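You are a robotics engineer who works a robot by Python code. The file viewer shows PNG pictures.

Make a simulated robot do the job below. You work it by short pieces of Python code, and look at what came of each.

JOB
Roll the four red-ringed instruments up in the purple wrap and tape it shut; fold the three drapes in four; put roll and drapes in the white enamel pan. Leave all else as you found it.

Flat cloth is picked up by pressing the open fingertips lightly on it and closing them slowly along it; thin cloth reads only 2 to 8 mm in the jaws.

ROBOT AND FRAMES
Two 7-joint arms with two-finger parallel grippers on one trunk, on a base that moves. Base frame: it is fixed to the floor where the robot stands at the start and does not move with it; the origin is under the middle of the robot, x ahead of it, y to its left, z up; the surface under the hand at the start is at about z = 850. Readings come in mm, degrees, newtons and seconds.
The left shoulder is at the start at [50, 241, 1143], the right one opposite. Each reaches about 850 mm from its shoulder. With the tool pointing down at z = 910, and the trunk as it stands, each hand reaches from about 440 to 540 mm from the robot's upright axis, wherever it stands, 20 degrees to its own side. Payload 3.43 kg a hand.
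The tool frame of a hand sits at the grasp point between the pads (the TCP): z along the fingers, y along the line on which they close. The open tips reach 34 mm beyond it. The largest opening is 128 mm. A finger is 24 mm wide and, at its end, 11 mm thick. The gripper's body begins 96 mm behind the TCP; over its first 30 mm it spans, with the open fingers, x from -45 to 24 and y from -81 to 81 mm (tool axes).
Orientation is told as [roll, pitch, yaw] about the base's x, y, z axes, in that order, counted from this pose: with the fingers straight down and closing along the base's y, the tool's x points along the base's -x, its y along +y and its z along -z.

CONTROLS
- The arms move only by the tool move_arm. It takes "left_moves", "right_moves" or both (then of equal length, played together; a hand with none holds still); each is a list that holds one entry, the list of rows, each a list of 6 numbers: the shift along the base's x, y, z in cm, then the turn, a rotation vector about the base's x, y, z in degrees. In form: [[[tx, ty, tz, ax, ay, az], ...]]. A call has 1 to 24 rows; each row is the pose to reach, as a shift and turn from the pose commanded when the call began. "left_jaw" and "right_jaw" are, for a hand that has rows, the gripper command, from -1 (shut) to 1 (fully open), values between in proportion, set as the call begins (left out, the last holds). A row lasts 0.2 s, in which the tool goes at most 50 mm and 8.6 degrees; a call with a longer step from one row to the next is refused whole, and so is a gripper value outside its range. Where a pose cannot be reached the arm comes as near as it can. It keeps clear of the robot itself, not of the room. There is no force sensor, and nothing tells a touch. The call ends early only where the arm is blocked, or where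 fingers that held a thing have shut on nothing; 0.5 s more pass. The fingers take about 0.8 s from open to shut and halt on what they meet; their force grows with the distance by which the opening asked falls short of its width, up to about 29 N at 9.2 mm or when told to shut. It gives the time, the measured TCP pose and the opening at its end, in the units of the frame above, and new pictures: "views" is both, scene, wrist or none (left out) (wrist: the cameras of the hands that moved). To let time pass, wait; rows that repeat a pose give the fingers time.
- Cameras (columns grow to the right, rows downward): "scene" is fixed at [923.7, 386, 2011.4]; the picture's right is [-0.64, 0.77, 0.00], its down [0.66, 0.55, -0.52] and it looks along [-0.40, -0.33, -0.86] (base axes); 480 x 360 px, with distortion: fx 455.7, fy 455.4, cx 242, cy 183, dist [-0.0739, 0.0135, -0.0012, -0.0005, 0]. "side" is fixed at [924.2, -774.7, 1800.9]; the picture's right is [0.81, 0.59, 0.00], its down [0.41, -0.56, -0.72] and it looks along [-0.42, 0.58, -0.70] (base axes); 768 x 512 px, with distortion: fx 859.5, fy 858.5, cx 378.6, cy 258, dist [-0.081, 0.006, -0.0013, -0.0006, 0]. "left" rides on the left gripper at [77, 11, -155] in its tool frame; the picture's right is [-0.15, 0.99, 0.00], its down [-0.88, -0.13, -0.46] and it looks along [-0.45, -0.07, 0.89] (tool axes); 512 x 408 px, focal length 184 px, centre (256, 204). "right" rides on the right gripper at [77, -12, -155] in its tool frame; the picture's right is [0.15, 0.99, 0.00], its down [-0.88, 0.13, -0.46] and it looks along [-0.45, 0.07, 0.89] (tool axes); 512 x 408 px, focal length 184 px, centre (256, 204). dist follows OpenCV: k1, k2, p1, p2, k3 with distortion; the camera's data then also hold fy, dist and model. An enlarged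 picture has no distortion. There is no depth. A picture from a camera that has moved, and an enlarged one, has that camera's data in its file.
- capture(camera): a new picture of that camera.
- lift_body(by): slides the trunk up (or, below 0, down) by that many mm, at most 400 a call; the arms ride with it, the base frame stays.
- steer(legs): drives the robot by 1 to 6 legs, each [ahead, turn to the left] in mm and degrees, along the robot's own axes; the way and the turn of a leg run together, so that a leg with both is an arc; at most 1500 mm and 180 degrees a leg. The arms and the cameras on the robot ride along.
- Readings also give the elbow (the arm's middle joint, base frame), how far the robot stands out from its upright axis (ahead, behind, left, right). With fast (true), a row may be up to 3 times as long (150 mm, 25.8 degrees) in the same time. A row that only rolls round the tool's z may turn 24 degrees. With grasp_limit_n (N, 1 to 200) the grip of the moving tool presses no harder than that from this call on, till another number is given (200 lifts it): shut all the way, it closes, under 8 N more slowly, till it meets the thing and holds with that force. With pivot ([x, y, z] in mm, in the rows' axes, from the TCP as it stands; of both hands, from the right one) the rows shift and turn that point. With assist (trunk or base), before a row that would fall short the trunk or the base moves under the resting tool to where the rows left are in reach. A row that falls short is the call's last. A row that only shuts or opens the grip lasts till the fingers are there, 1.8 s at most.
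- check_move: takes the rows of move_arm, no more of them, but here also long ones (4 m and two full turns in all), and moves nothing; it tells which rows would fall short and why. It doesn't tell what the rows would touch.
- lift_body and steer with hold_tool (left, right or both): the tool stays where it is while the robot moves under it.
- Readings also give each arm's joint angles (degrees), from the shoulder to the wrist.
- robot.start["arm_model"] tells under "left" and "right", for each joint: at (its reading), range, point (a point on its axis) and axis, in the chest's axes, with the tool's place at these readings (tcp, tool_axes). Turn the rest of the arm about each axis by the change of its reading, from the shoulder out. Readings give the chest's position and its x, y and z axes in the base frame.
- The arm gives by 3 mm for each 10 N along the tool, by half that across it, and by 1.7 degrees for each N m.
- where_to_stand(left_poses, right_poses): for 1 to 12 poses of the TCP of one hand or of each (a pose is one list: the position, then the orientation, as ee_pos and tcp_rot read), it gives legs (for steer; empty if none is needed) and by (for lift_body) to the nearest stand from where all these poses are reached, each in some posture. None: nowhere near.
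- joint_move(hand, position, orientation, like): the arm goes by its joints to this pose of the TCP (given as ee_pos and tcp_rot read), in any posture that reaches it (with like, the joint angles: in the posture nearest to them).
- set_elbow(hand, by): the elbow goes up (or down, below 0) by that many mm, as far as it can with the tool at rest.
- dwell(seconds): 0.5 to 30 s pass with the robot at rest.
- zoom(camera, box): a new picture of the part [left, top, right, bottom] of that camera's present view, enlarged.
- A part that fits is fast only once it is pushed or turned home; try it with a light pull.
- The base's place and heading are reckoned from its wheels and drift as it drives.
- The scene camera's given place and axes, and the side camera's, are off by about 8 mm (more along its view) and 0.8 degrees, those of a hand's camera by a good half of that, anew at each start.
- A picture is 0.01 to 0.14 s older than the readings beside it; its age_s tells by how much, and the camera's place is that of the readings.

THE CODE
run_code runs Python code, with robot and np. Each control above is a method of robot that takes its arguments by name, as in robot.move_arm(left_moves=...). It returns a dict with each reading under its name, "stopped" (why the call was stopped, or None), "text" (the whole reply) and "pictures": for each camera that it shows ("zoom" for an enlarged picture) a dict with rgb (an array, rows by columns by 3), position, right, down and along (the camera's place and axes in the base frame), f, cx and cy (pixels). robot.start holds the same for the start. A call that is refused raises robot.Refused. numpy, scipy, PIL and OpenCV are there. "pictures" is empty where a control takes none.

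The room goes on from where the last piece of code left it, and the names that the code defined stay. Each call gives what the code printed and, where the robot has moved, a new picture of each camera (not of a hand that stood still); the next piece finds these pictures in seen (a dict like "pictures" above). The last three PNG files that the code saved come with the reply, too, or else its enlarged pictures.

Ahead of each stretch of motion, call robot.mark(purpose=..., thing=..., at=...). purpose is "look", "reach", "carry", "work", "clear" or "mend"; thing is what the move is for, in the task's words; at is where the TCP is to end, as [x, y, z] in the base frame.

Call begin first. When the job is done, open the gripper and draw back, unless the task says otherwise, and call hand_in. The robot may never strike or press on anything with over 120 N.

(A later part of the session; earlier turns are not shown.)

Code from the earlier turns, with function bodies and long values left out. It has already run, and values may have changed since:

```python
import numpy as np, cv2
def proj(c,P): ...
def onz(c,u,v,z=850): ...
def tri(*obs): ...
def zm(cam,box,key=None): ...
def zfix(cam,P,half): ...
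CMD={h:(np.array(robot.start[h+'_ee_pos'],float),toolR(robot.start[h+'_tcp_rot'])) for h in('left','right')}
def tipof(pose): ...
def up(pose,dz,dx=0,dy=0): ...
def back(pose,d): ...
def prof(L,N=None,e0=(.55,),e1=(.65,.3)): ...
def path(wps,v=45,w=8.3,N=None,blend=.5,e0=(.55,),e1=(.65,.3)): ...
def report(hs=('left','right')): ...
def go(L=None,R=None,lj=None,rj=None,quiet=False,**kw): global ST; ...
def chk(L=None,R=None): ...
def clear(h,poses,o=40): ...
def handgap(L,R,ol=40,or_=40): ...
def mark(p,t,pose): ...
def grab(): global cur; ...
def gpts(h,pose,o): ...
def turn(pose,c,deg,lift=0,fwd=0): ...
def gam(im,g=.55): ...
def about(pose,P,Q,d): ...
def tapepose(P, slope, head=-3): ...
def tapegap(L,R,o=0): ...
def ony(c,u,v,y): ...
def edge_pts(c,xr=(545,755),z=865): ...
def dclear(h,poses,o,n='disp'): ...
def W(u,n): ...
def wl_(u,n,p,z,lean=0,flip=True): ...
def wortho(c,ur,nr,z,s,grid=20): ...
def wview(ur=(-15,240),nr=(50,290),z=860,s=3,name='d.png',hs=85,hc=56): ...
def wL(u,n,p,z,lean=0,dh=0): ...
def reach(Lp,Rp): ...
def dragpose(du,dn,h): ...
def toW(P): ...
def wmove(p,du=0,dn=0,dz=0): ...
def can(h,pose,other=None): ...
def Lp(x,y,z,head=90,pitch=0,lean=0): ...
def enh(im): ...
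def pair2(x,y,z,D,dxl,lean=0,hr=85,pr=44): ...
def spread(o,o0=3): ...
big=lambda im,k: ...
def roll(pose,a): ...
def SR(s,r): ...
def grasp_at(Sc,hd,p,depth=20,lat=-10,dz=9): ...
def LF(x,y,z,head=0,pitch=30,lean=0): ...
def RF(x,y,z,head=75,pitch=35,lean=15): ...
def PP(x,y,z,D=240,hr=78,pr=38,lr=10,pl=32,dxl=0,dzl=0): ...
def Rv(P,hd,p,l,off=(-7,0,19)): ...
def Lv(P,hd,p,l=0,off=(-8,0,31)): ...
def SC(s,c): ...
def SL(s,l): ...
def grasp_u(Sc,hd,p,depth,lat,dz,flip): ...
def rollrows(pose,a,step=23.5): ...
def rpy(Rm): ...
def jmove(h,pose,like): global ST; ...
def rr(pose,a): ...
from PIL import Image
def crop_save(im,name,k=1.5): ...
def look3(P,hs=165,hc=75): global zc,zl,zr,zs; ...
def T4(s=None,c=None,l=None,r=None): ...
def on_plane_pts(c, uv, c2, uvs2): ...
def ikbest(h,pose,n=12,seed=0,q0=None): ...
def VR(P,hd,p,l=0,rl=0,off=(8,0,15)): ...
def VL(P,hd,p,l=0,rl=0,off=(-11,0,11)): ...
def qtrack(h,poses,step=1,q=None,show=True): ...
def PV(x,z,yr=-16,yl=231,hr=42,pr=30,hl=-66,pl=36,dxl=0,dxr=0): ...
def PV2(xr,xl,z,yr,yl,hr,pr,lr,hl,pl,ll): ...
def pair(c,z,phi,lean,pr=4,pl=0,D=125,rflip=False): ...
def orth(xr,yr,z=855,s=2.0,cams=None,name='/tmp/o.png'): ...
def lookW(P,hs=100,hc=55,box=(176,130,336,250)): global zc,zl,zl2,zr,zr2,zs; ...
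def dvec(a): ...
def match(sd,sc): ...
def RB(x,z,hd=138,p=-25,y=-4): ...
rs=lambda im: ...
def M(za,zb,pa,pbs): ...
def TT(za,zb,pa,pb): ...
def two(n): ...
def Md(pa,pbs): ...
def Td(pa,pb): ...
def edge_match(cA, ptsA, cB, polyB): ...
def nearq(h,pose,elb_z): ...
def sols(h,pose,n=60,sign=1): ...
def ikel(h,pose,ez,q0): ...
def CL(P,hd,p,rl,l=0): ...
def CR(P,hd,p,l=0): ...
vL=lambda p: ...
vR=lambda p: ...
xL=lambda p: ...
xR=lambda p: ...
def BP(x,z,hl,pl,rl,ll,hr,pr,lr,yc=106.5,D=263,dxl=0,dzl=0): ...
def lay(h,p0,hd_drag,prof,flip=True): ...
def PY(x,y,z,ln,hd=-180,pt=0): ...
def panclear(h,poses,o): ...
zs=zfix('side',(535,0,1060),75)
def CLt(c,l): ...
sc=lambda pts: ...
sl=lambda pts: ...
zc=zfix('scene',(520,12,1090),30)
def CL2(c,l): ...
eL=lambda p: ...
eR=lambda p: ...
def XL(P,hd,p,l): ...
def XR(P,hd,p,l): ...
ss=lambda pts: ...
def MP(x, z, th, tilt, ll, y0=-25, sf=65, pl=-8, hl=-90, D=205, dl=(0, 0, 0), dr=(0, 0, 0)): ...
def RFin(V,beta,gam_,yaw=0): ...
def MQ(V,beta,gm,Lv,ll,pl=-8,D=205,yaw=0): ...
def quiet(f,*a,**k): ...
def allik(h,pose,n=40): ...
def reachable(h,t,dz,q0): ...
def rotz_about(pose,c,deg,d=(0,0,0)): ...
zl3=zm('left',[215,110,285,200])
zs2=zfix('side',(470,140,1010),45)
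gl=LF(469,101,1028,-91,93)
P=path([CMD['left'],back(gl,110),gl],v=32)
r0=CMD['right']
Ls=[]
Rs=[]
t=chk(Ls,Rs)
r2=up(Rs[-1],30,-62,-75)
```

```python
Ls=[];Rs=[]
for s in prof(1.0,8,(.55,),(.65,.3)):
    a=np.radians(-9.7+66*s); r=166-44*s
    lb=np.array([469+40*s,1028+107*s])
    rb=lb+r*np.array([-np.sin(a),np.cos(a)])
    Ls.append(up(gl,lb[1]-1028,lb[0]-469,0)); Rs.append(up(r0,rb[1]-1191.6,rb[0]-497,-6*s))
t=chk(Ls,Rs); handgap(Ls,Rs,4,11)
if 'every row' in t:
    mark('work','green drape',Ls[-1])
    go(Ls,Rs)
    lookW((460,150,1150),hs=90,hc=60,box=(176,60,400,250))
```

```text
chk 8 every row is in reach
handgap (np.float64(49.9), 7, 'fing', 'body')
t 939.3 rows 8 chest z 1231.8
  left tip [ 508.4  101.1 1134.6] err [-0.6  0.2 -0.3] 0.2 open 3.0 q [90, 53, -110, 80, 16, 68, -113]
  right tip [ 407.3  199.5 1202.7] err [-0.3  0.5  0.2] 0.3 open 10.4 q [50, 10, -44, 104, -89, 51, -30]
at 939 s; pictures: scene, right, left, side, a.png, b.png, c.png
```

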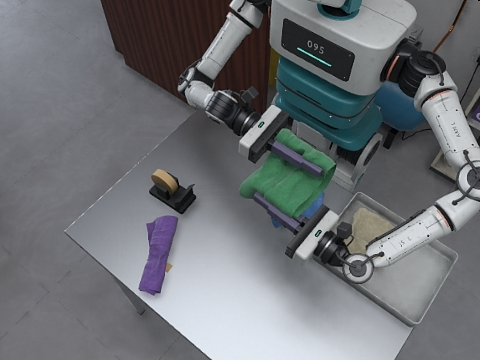

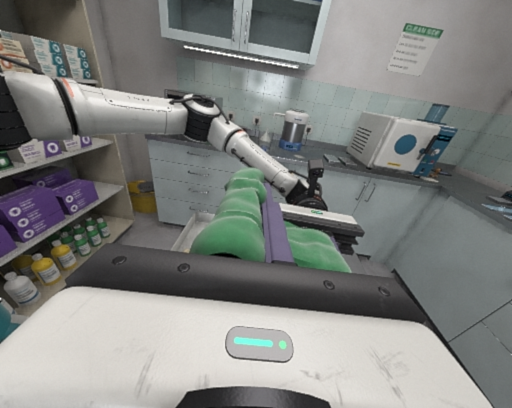

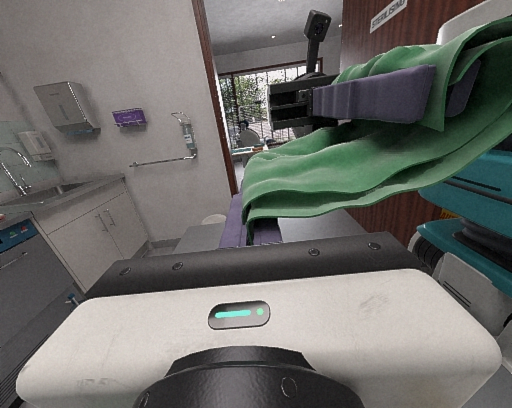

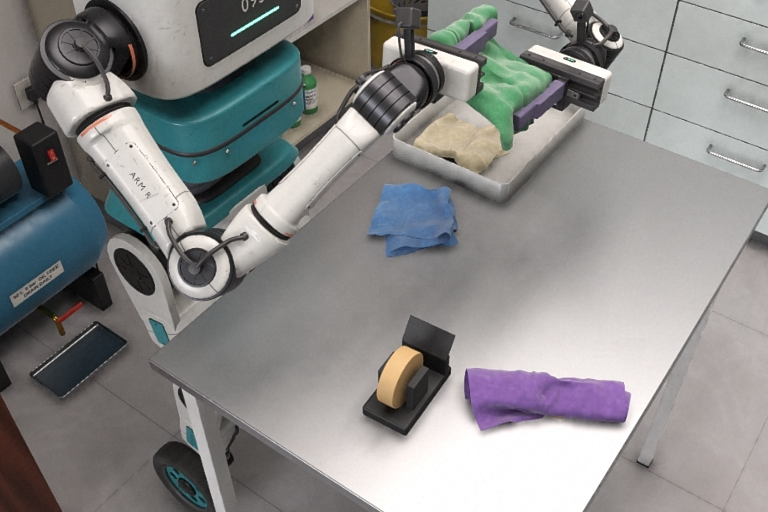

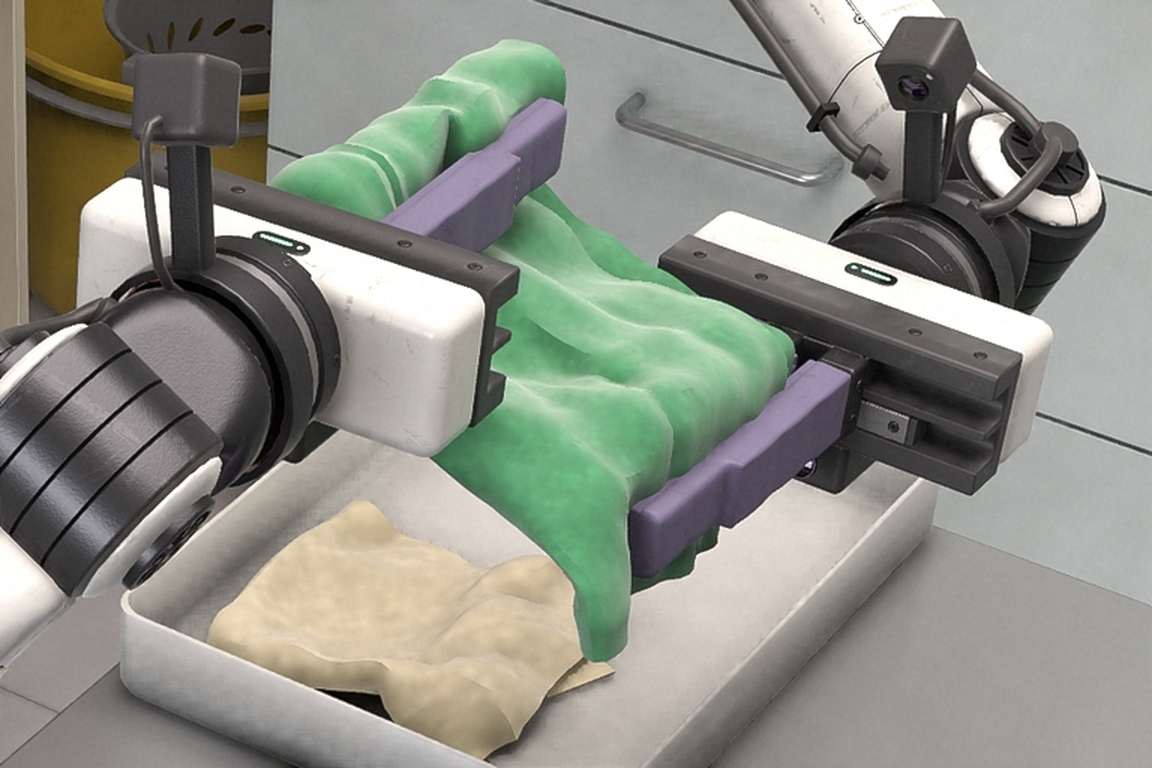

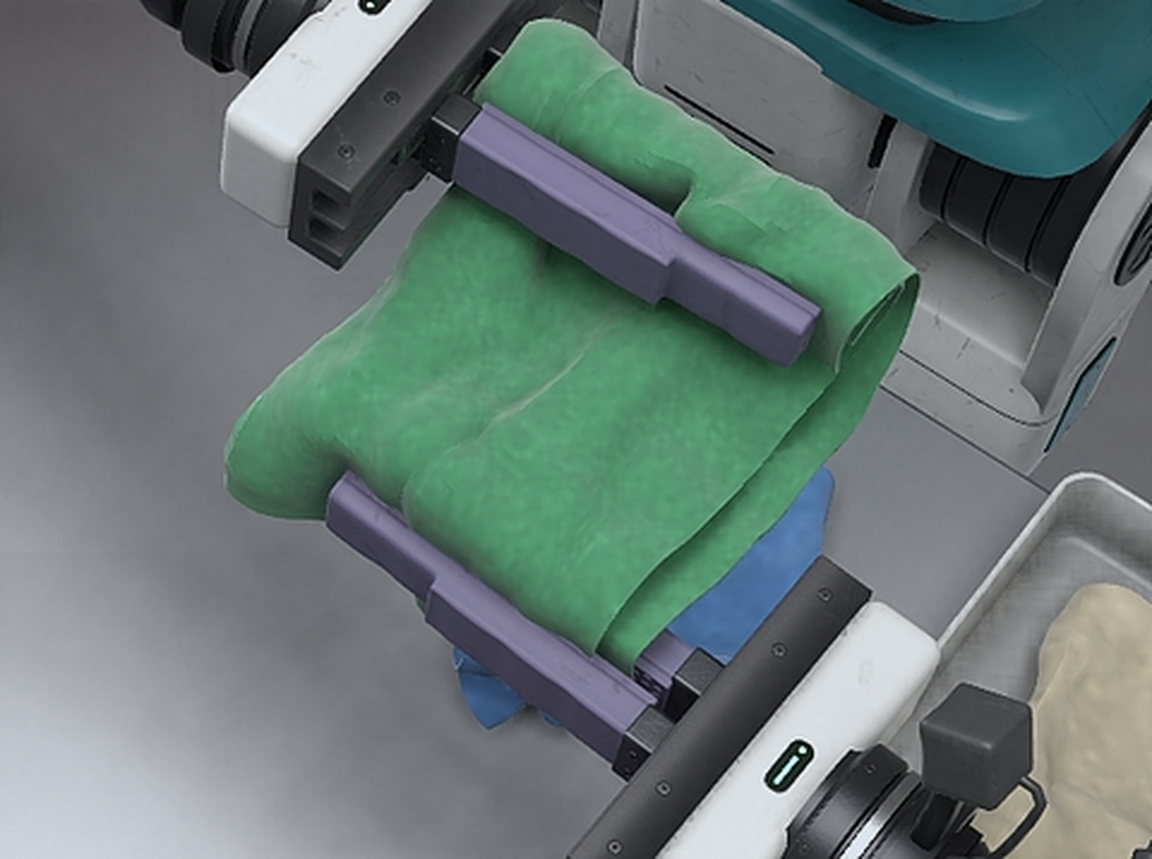

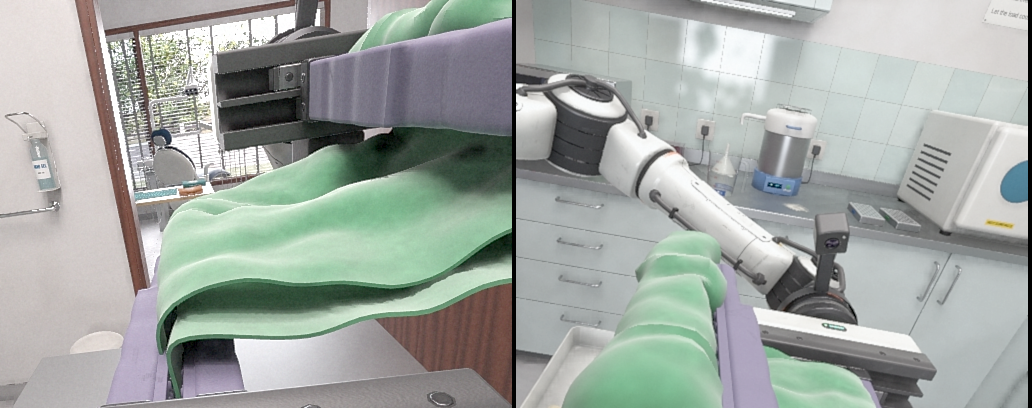

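```python
r0=CMD['right']; ra=up(r0,55,-50,-15); rb=up(r0,70,-60,-130)
P=path([r0,ra,rb],v=30)
t=chk(R=P)
if 'every row' in t:
    mark('clear','green drape',rb)
    go(R=[r0],rj=40,quiet=True)
    go(R=P)
    lookW((480,150,1050),hs=120,hc=65,box=(176,90,400,270))
```

```text
chk 8 every row is in reach
t 942.5 rows 8 chest z 1229.4
  right tip [ 347.5   68.7 1272.9] err [-0.1 -0.3  0.4] 0.3 open 40.3 q [50, 27, -27, 124, -77, 58, -17]
at 947 s; pictures: scene, right, side, a.png, b.png, c.png
```

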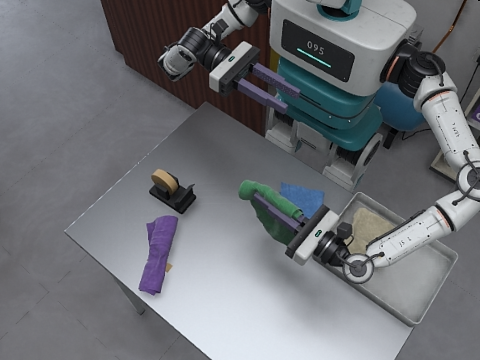

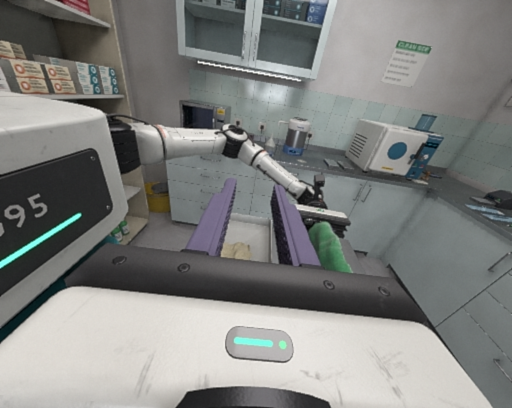

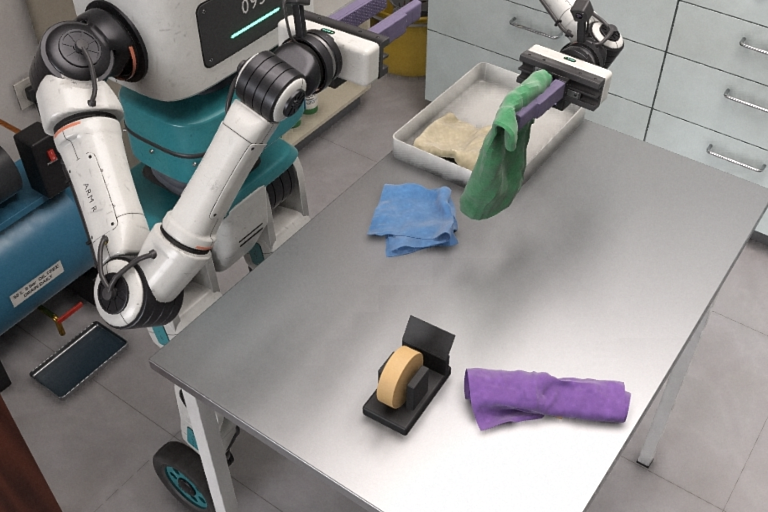

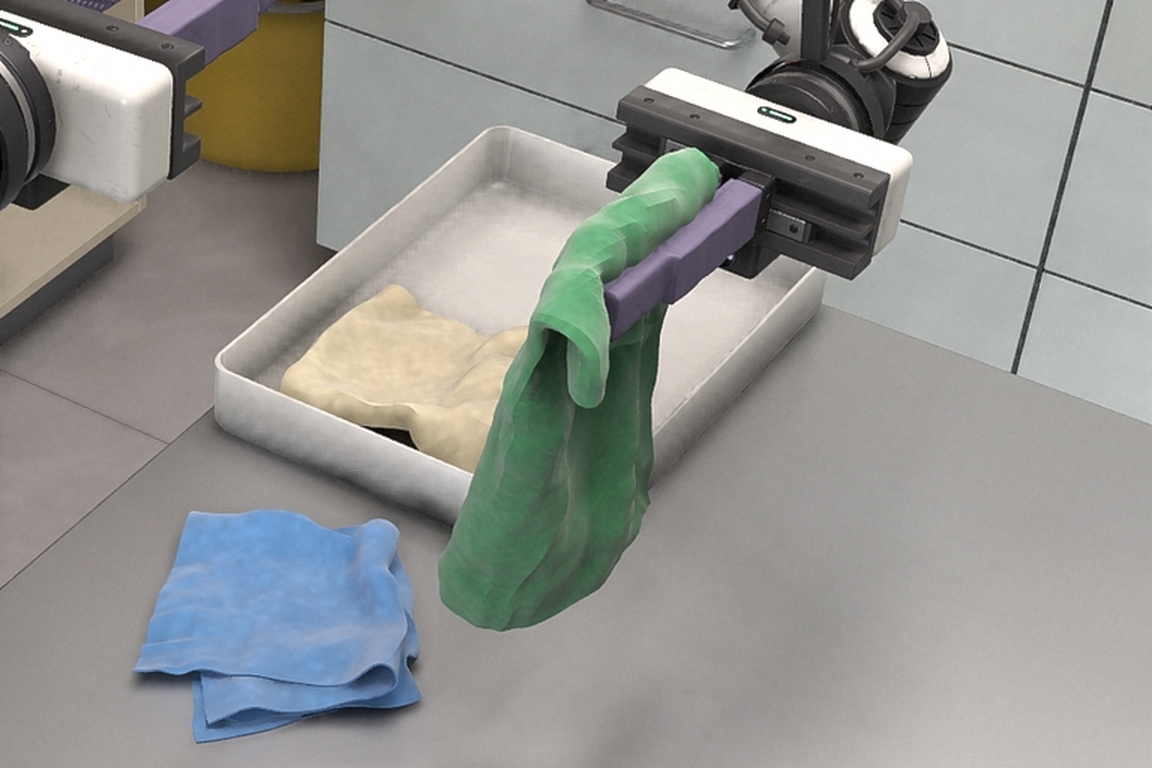

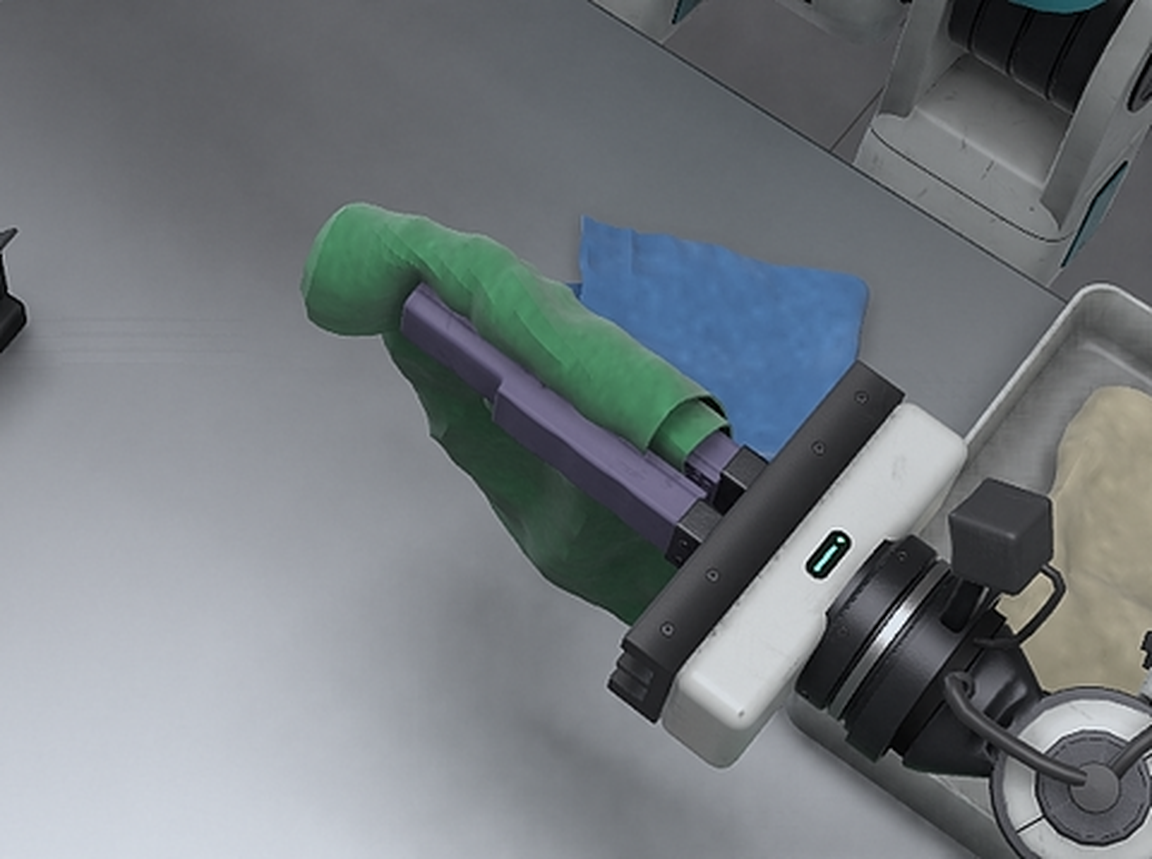

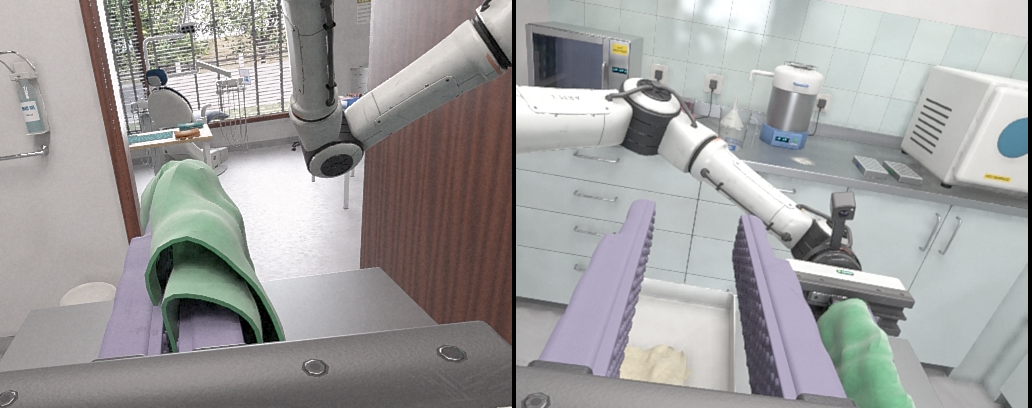

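```python
zs2=zfix('side',(485,140,990),60); crop_save(gam(zs2['rgb'],.55),'/tmp/a.png',1.5)
zc2=zfix('scene',(485,150,980),38); crop_save(gam(zc2['rgb'],.55),'/tmp/b.png',2.4)
for z in (920,935,950):
    print(z,' side',[onz(zs,u/1.5,v/1.5,z)[:2].round().tolist() for u,v in [(440,595),(470,622),(500,630),(545,622),(600,590),(632,545),(650,500)]])
    print('   scene',[onz(zc,u/2.4,v/2.4,z)[:2].round().tolist() for u,v in [(432,435),(490,500),(545,578),(635,622)]])
zs=zfix('side',(330,420,860),90); zc=zfix('scene',(330,400,860),70)
orth((200,470),(230,570),z=857,s=2.2,name='/tmp/c.png')
```

```text
920  side [[435.0, 125.0], [458.0, 116.0], [473.0, 119.0], [487.0, 137.0], [498.0, 174.0], [494.0, 214.0], [484.0, 251.0]]
   scene [[459.0, 74.0], [468.0, 111.0], [482.0, 148.0], [475.0, 187.0]]
935  side [[443.0, 109.0], [465.0, 101.0], [480.0, 104.0], [495.0, 122.0], [505.0, 158.0], [501.0, 197.0], [491.0, 234.0]]
   scene [[466.0, 79.0], [474.0, 114.0], [488.0, 152.0], [481.0, 190.0]]
950  side [[452.0, 94.0], [473.0, 85.0], [488.0, 89.0], [502.0, 106.0], [512.0, 142.0], [508.0, 180.0], [499.0, 216.0]]
   scene [[472.0, 83.0], [481.0, 118.0], [494.0, 155.0], [487.0, 193.0]]
at 948 s; pictures: a.png, b.png, c.png
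```

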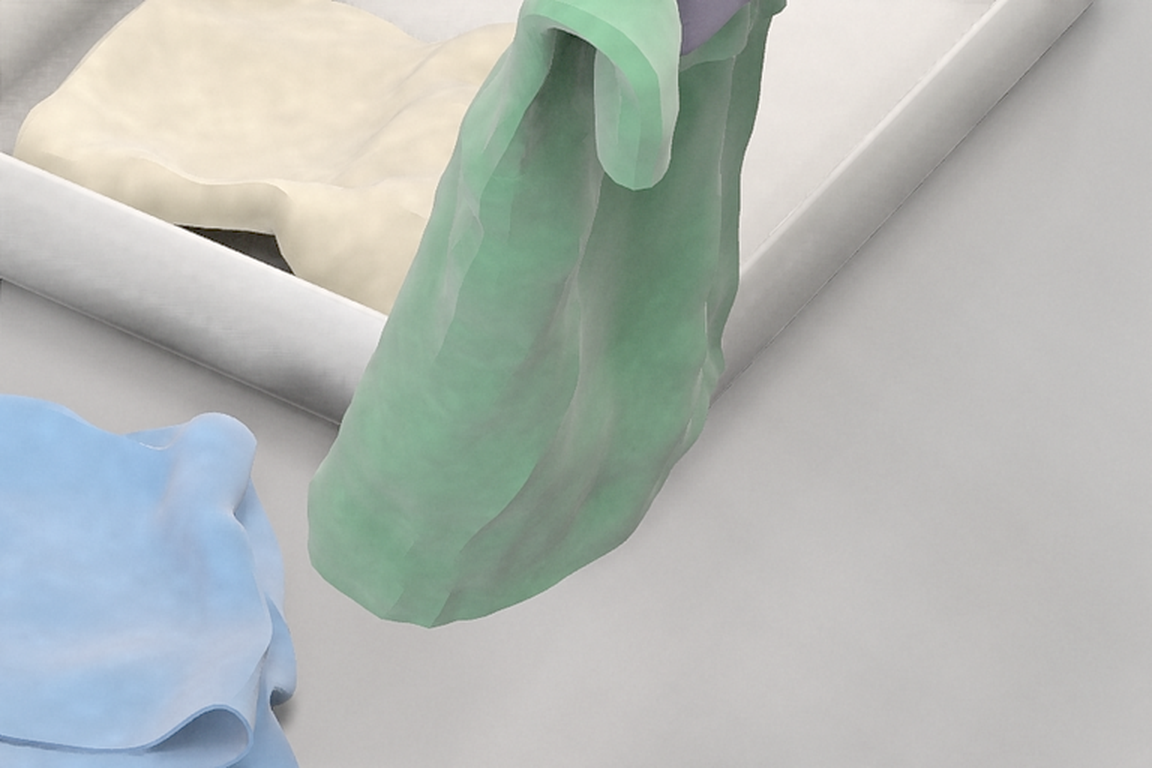

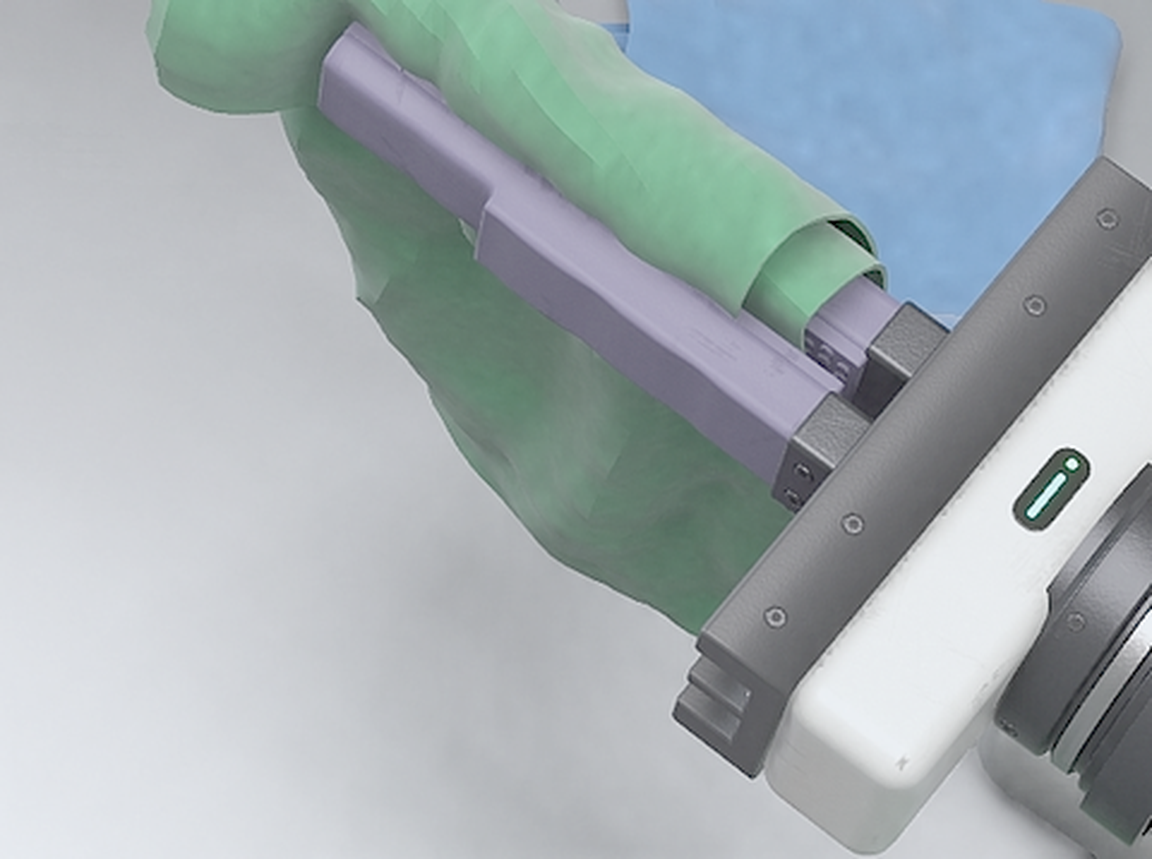

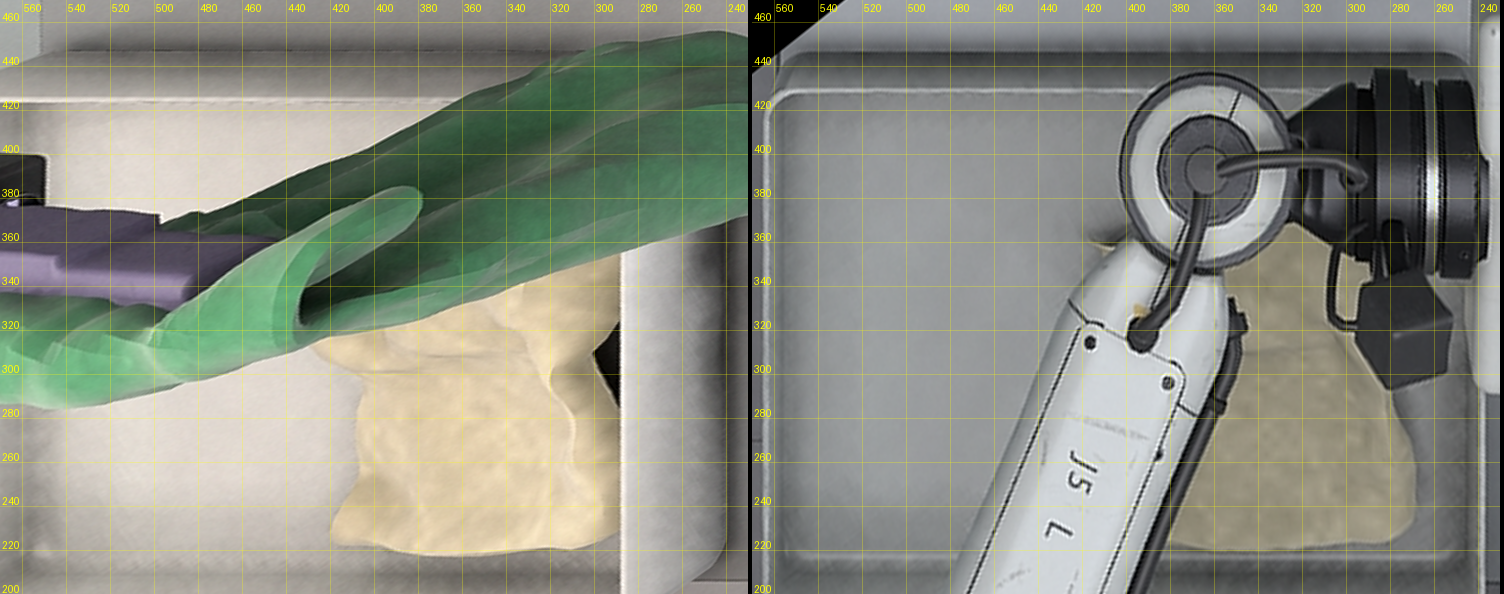

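```python
grab(); zs2=zfix('side',(485,140,1020),85); zc2=zfix('scene',(485,150,1020),50)
def gmask(c):
    a=cv2.GaussianBlur(c['rgb'],(3,3),0).astype(float); return (a[...,1]>1.12*a[...,0])&(a[...,1]>1.05*a[...,2])
def pmask(c):
    a=cv2.GaussianBlur(c['rgb'],(3,3),0).astype(float); return (a[...,2]>1.1*a[...,1])&(a[...,0]>1.02*a[...,1])
def inm(c,m,P):
    uv=proj(c,P).round().astype(int); ok=(uv[:,0]>=0)&(uv[:,1]>=0)&(uv[:,0]<m.shape[1])&(uv[:,1]<m.shape[0]); r=np.zeros(len(P),bool); r[ok]=m[uv[ok,1],uv[ok,0]]; return r
ms=gmask(zs2)|pmask(zs2); mc=gmask(zc2)|pmask(zc2)
ims=[]
for z in (910,925,940,955,970,1000):
    X,Y=np.meshgrid(np.arange(560,400,-1.),np.arange(280,30,-1.),indexing='ij'); Pp=np.c_[X.ravel(),Y.ravel(),np.full(X.size,z)]
    a=inm(zs2,ms,Pp).reshape(X.shape); b=inm(zc2,mc,Pp).reshape(X.shape)
    im=np.zeros(X.shape+(3,),np.uint8); im[...,0]=a*200; im[...,1]=b*200; im=cv2.resize(im,None,fx=2,fy=2,interpolation=0)
    for x in range(420,560,20): cv2.line(im,(0,(560-x)*2),(500,(560-x)*2),(80,80,80),1); cv2.putText(im,str(x),(0,(560-x)*2),0,.35,(255,255,255))
    for y in range(40,280,20): cv2.line(im,((280-y)*2,0),((280-y)*2,320),(80,80,80),1); cv2.putText(im,str(y),((280-y)*2,10),0,.35,(255,255,255))
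    cv2.putText(im,'z%d'%z,(400,300),0,.7,(255,255,255)); ims.append(im)
Image.fromarray(np.vstack([np.hstack(ims[:3]),np.hstack(ims[3:])])).save('/tmp/c.png')
crop_save(gam(zs2['rgb'],.55),'/tmp/a.png',1.5); crop_save(gam(zc2['rgb'],.55),'/tmp/b.png',2.4)
```

```text
at 948 s; pictures: c.png, a.png, b.png
```

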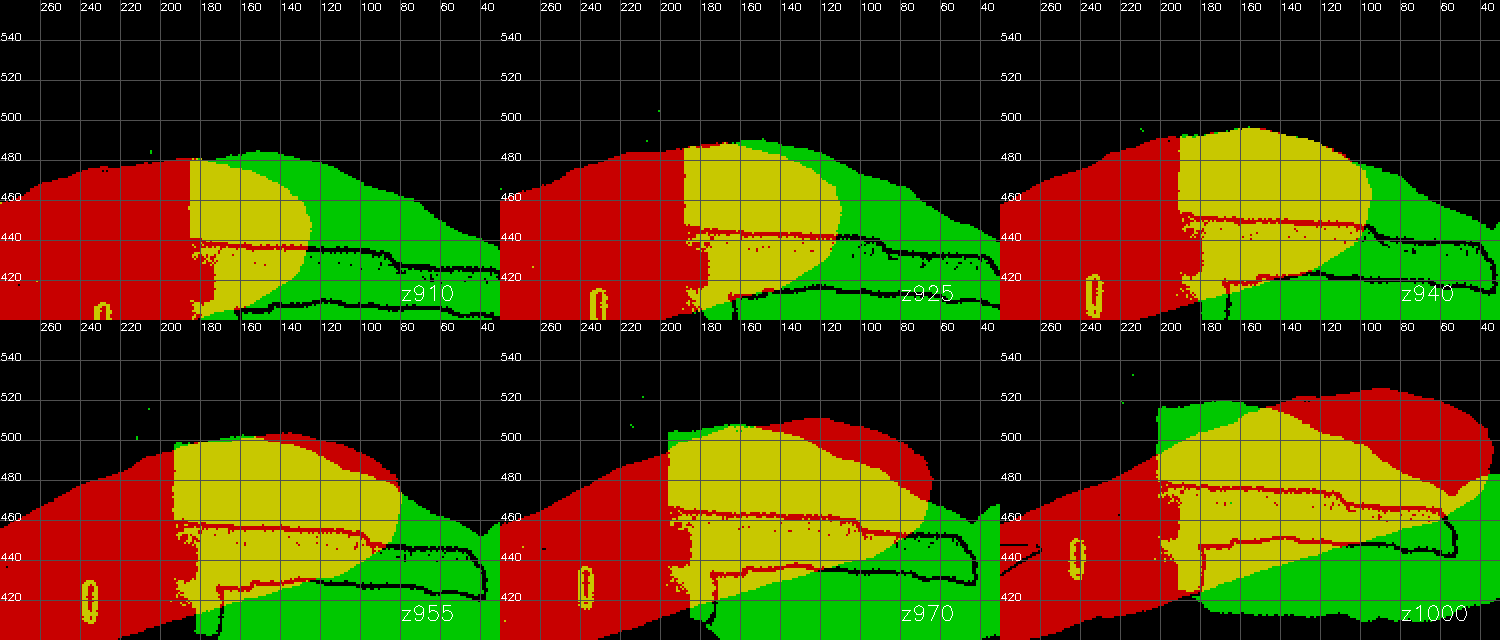

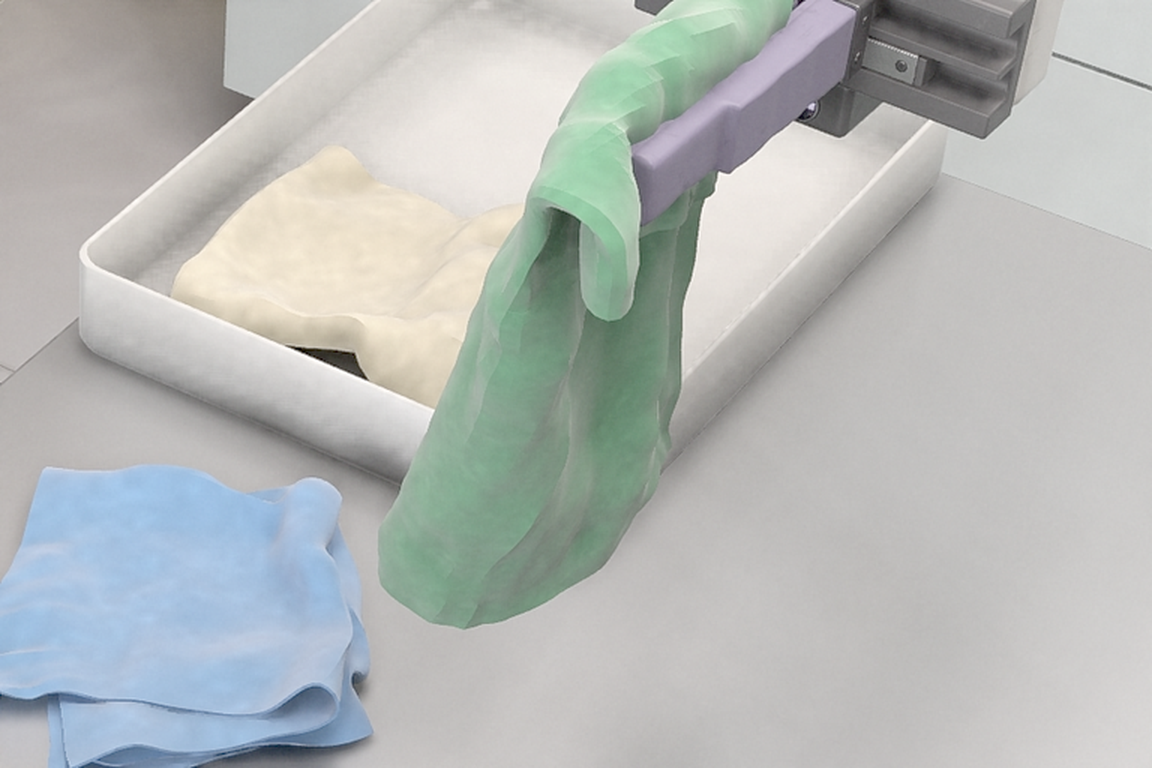

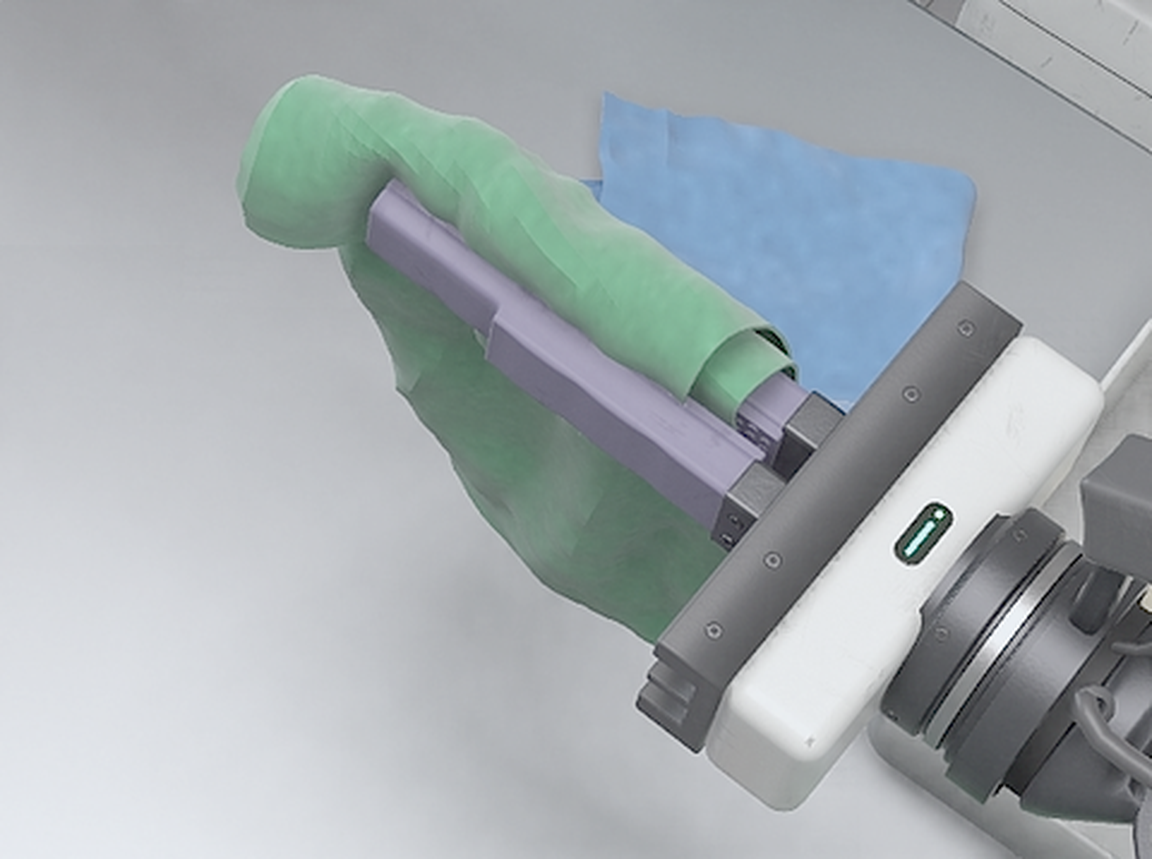

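```python
A0=CMD['left']
A1=LF(470,290,1125,-86,86); A2=LF(432,420,1075,-84,81)
P=path([A0,A1,A2],v=35)
chk(L=P); qtrack('left',P,2)
W2=[A2,LF(415,422,1046,-85,81),LF(340,425,1022,-88,84),LF(268,428,975,-91,84),LF(260,430,935,-90,80)]
P2=path(W2,v=25); chk(L=P+P2); panclear('left',P2,4)
W3=[W2[-1],LF(295,432,925,-85,78),LF(335,434,900,-80,76)]
P3=path(W3,v=20); chk(L=P+P2+P3); panclear('left',P3,4)
print(can('left',LF(400,434,905,-78,73)))
```

```text
chk 12 every row is in reach
   [90, 55, -111, 80, 15, 69, -112] 0.0 0.0 [242.0, 485.0, 1223.0]
   [93, 63, -113, 79, 11, 74, -110] 0.0 0.0 [209.0, 508.0, 1229.0]
   [95, 68, -114, 76, 7, 81, -108] 0.0 0.0 [181.0, 523.0, 1231.0]
   [95, 72, -115, 69, 4, 89, -108] 0.0 0.0 [163.0, 531.0, 1230.0]
   [93, 73, -116, 60, 3, 98, -111] 0.0 0.0 [157.0, 533.0, 1226.0]
   [89, 72, -117, 48, 3, 107, -115] 0.0 0.0 [165.0, 530.0, 1218.0]
   [88, 71, -118, 45, 4, 108, -115] 0.0 0.0 [167.0, 529.0, 1216.0]
chk 23 every row is in reach
pan walls {'fing': (35.1, 10), 'body': (10.3, 10), 'cam': (99.8, 10), 'wrist': (57.6, 10)} lowest finger z 923.2
chk 29 every row is in reach
pan walls {'fing': (14.8, 5), 'body': (0.0, 2), 'cam': (74.5, 5), 'wrist': (47.6, 5)} lowest finger z 888.4
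ok
at 948 s; pictures: scene, side
```

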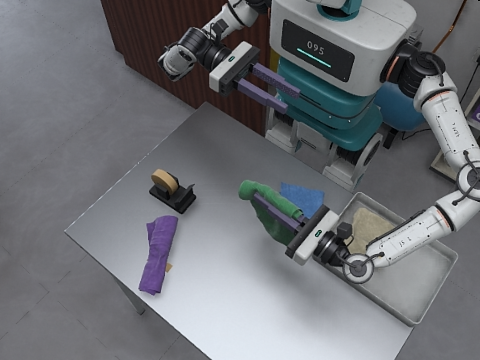

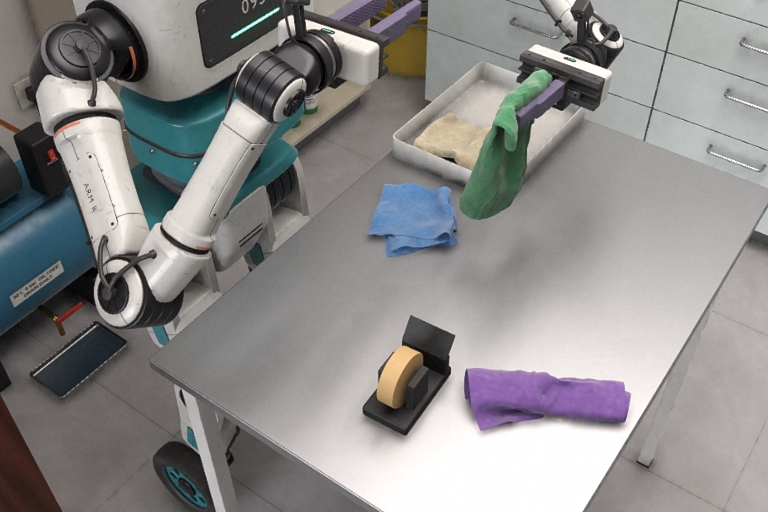

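```python
A2=LF(424,418,1100,-85,81)
P=path([A0,LF(462,290,1132,-87,86),A2],v=32)
t=chk(L=P)
if 'every row' in t:
    mark('carry','green drape',LF(335,434,920,-80,76))
    go(L=P)
    lookW((400,450,960),hs=100,hc=60,box=(176,90,400,270))
```

```text
chk 12 every row is in reach
t 950.9 rows 12 chest z 1229.5
  left tip [ 423.4  418.1 1099.7] err [-0.6  0.1 -0.5] 0.3 open 3.0 q [93, 74, -118, 49, 2, 108, -112]
at 951 s; pictures: scene, left, side, a.png, b.png, c.png
```

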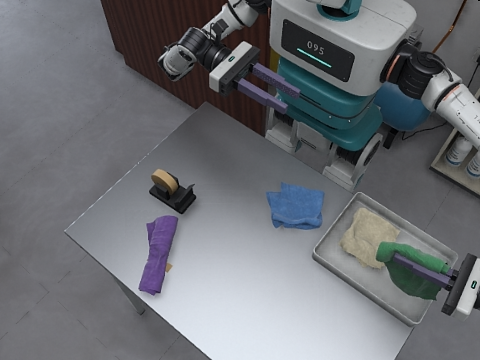

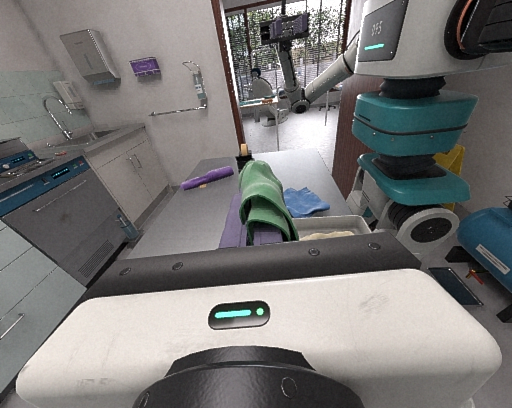

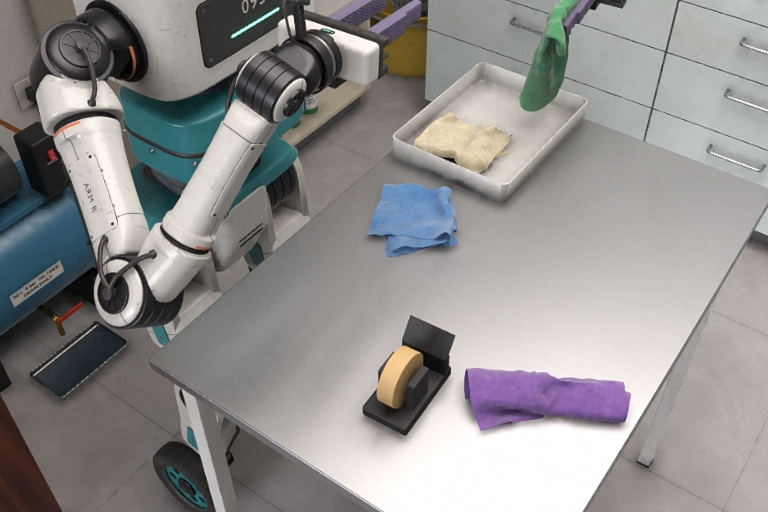

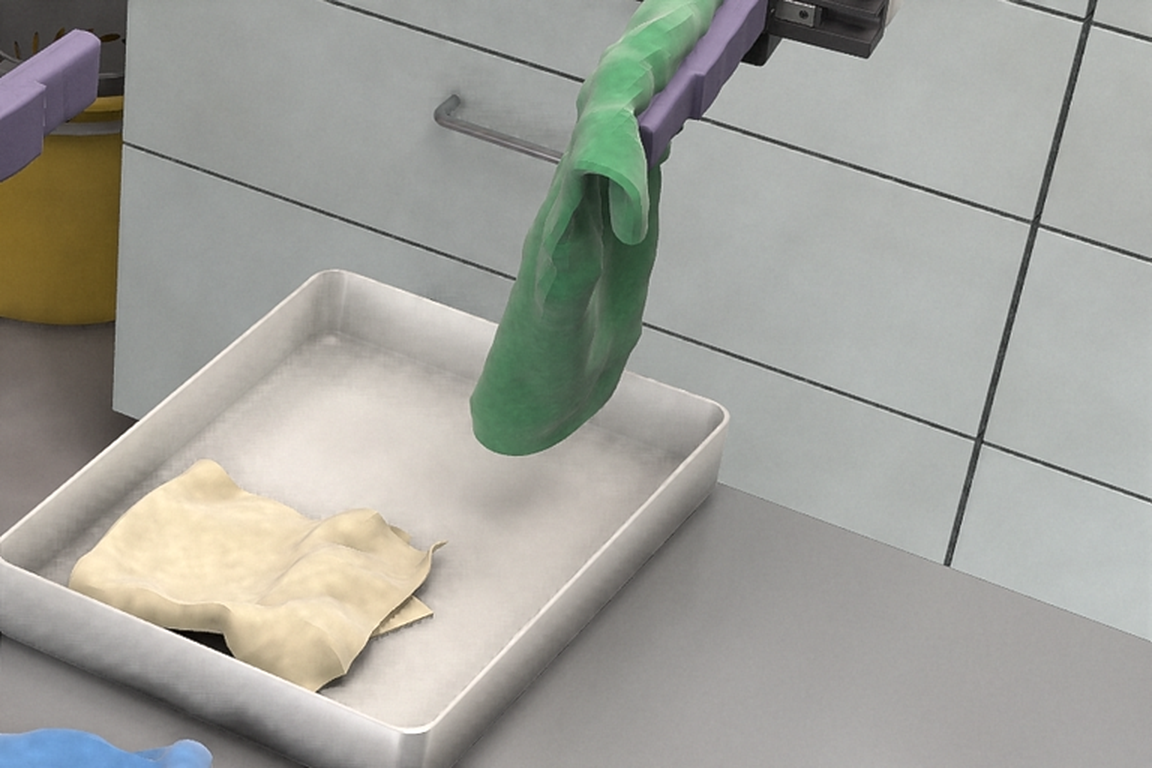

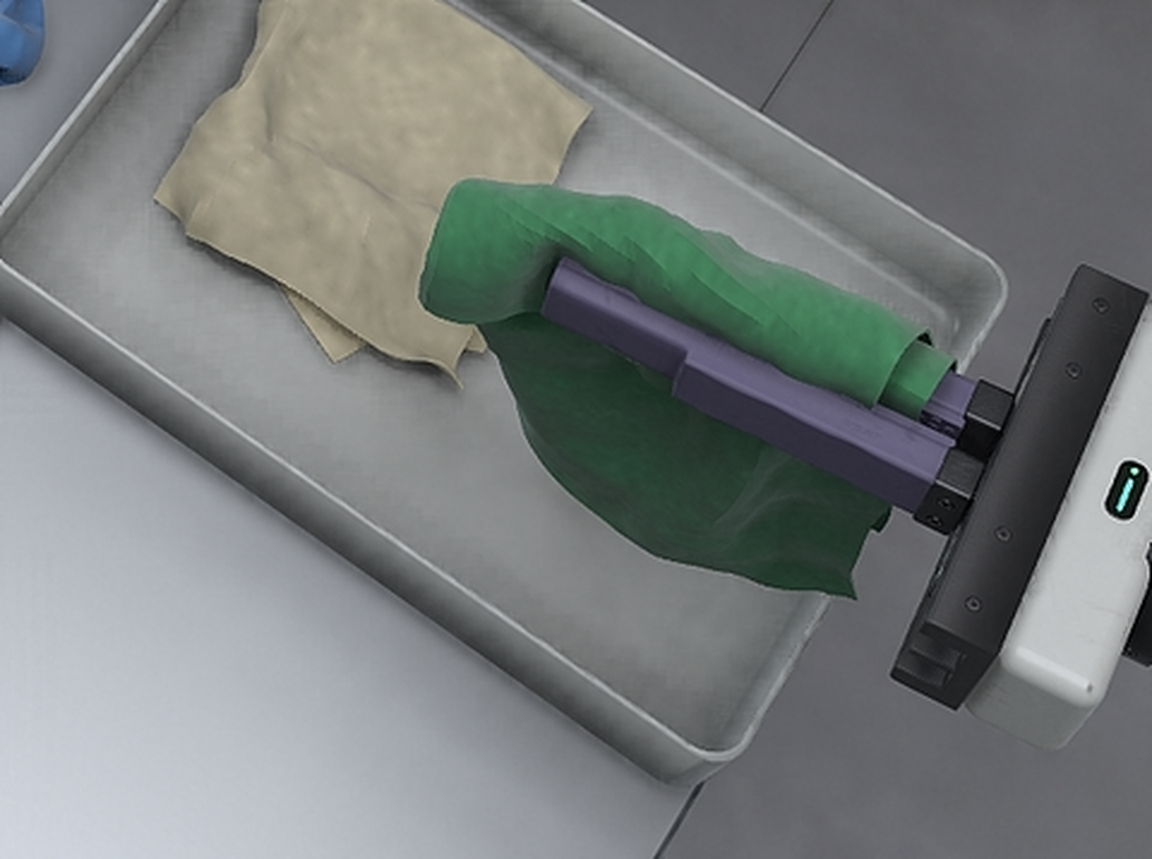

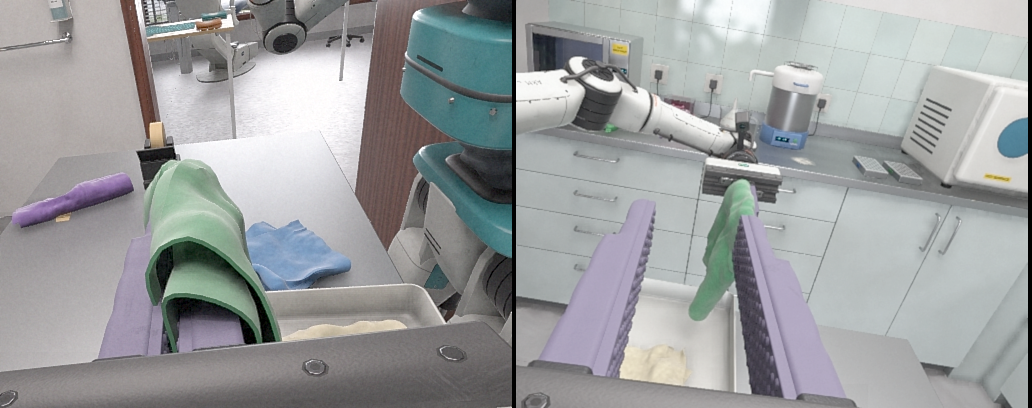

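```python
grab(); zs=zfix('side',(400,470,980),60); zc=zfix('scene',(400,470,980),45); zr3=zm('right',[215,180,285,260])
crop_save(gam(zs['rgb'],.6),'/tmp/a.png',1.5); crop_save(gam(zc['rgb'],.6),'/tmp/b.png',2.4); crop_save(gam(zr3['rgb'],.7),'/tmp/c.png',2)
for c in (zs,zc,zr3):
    m=gmask(c); v,u=np.nonzero(m); i=v.argmax(); print(u[v>=v[i]-1].mean(),v[i])
```

```text
297.8636363636364 420
355.42857142857144 266
282.14285714285717 263
at 951 s; pictures: a.png, b.png, c.png
```

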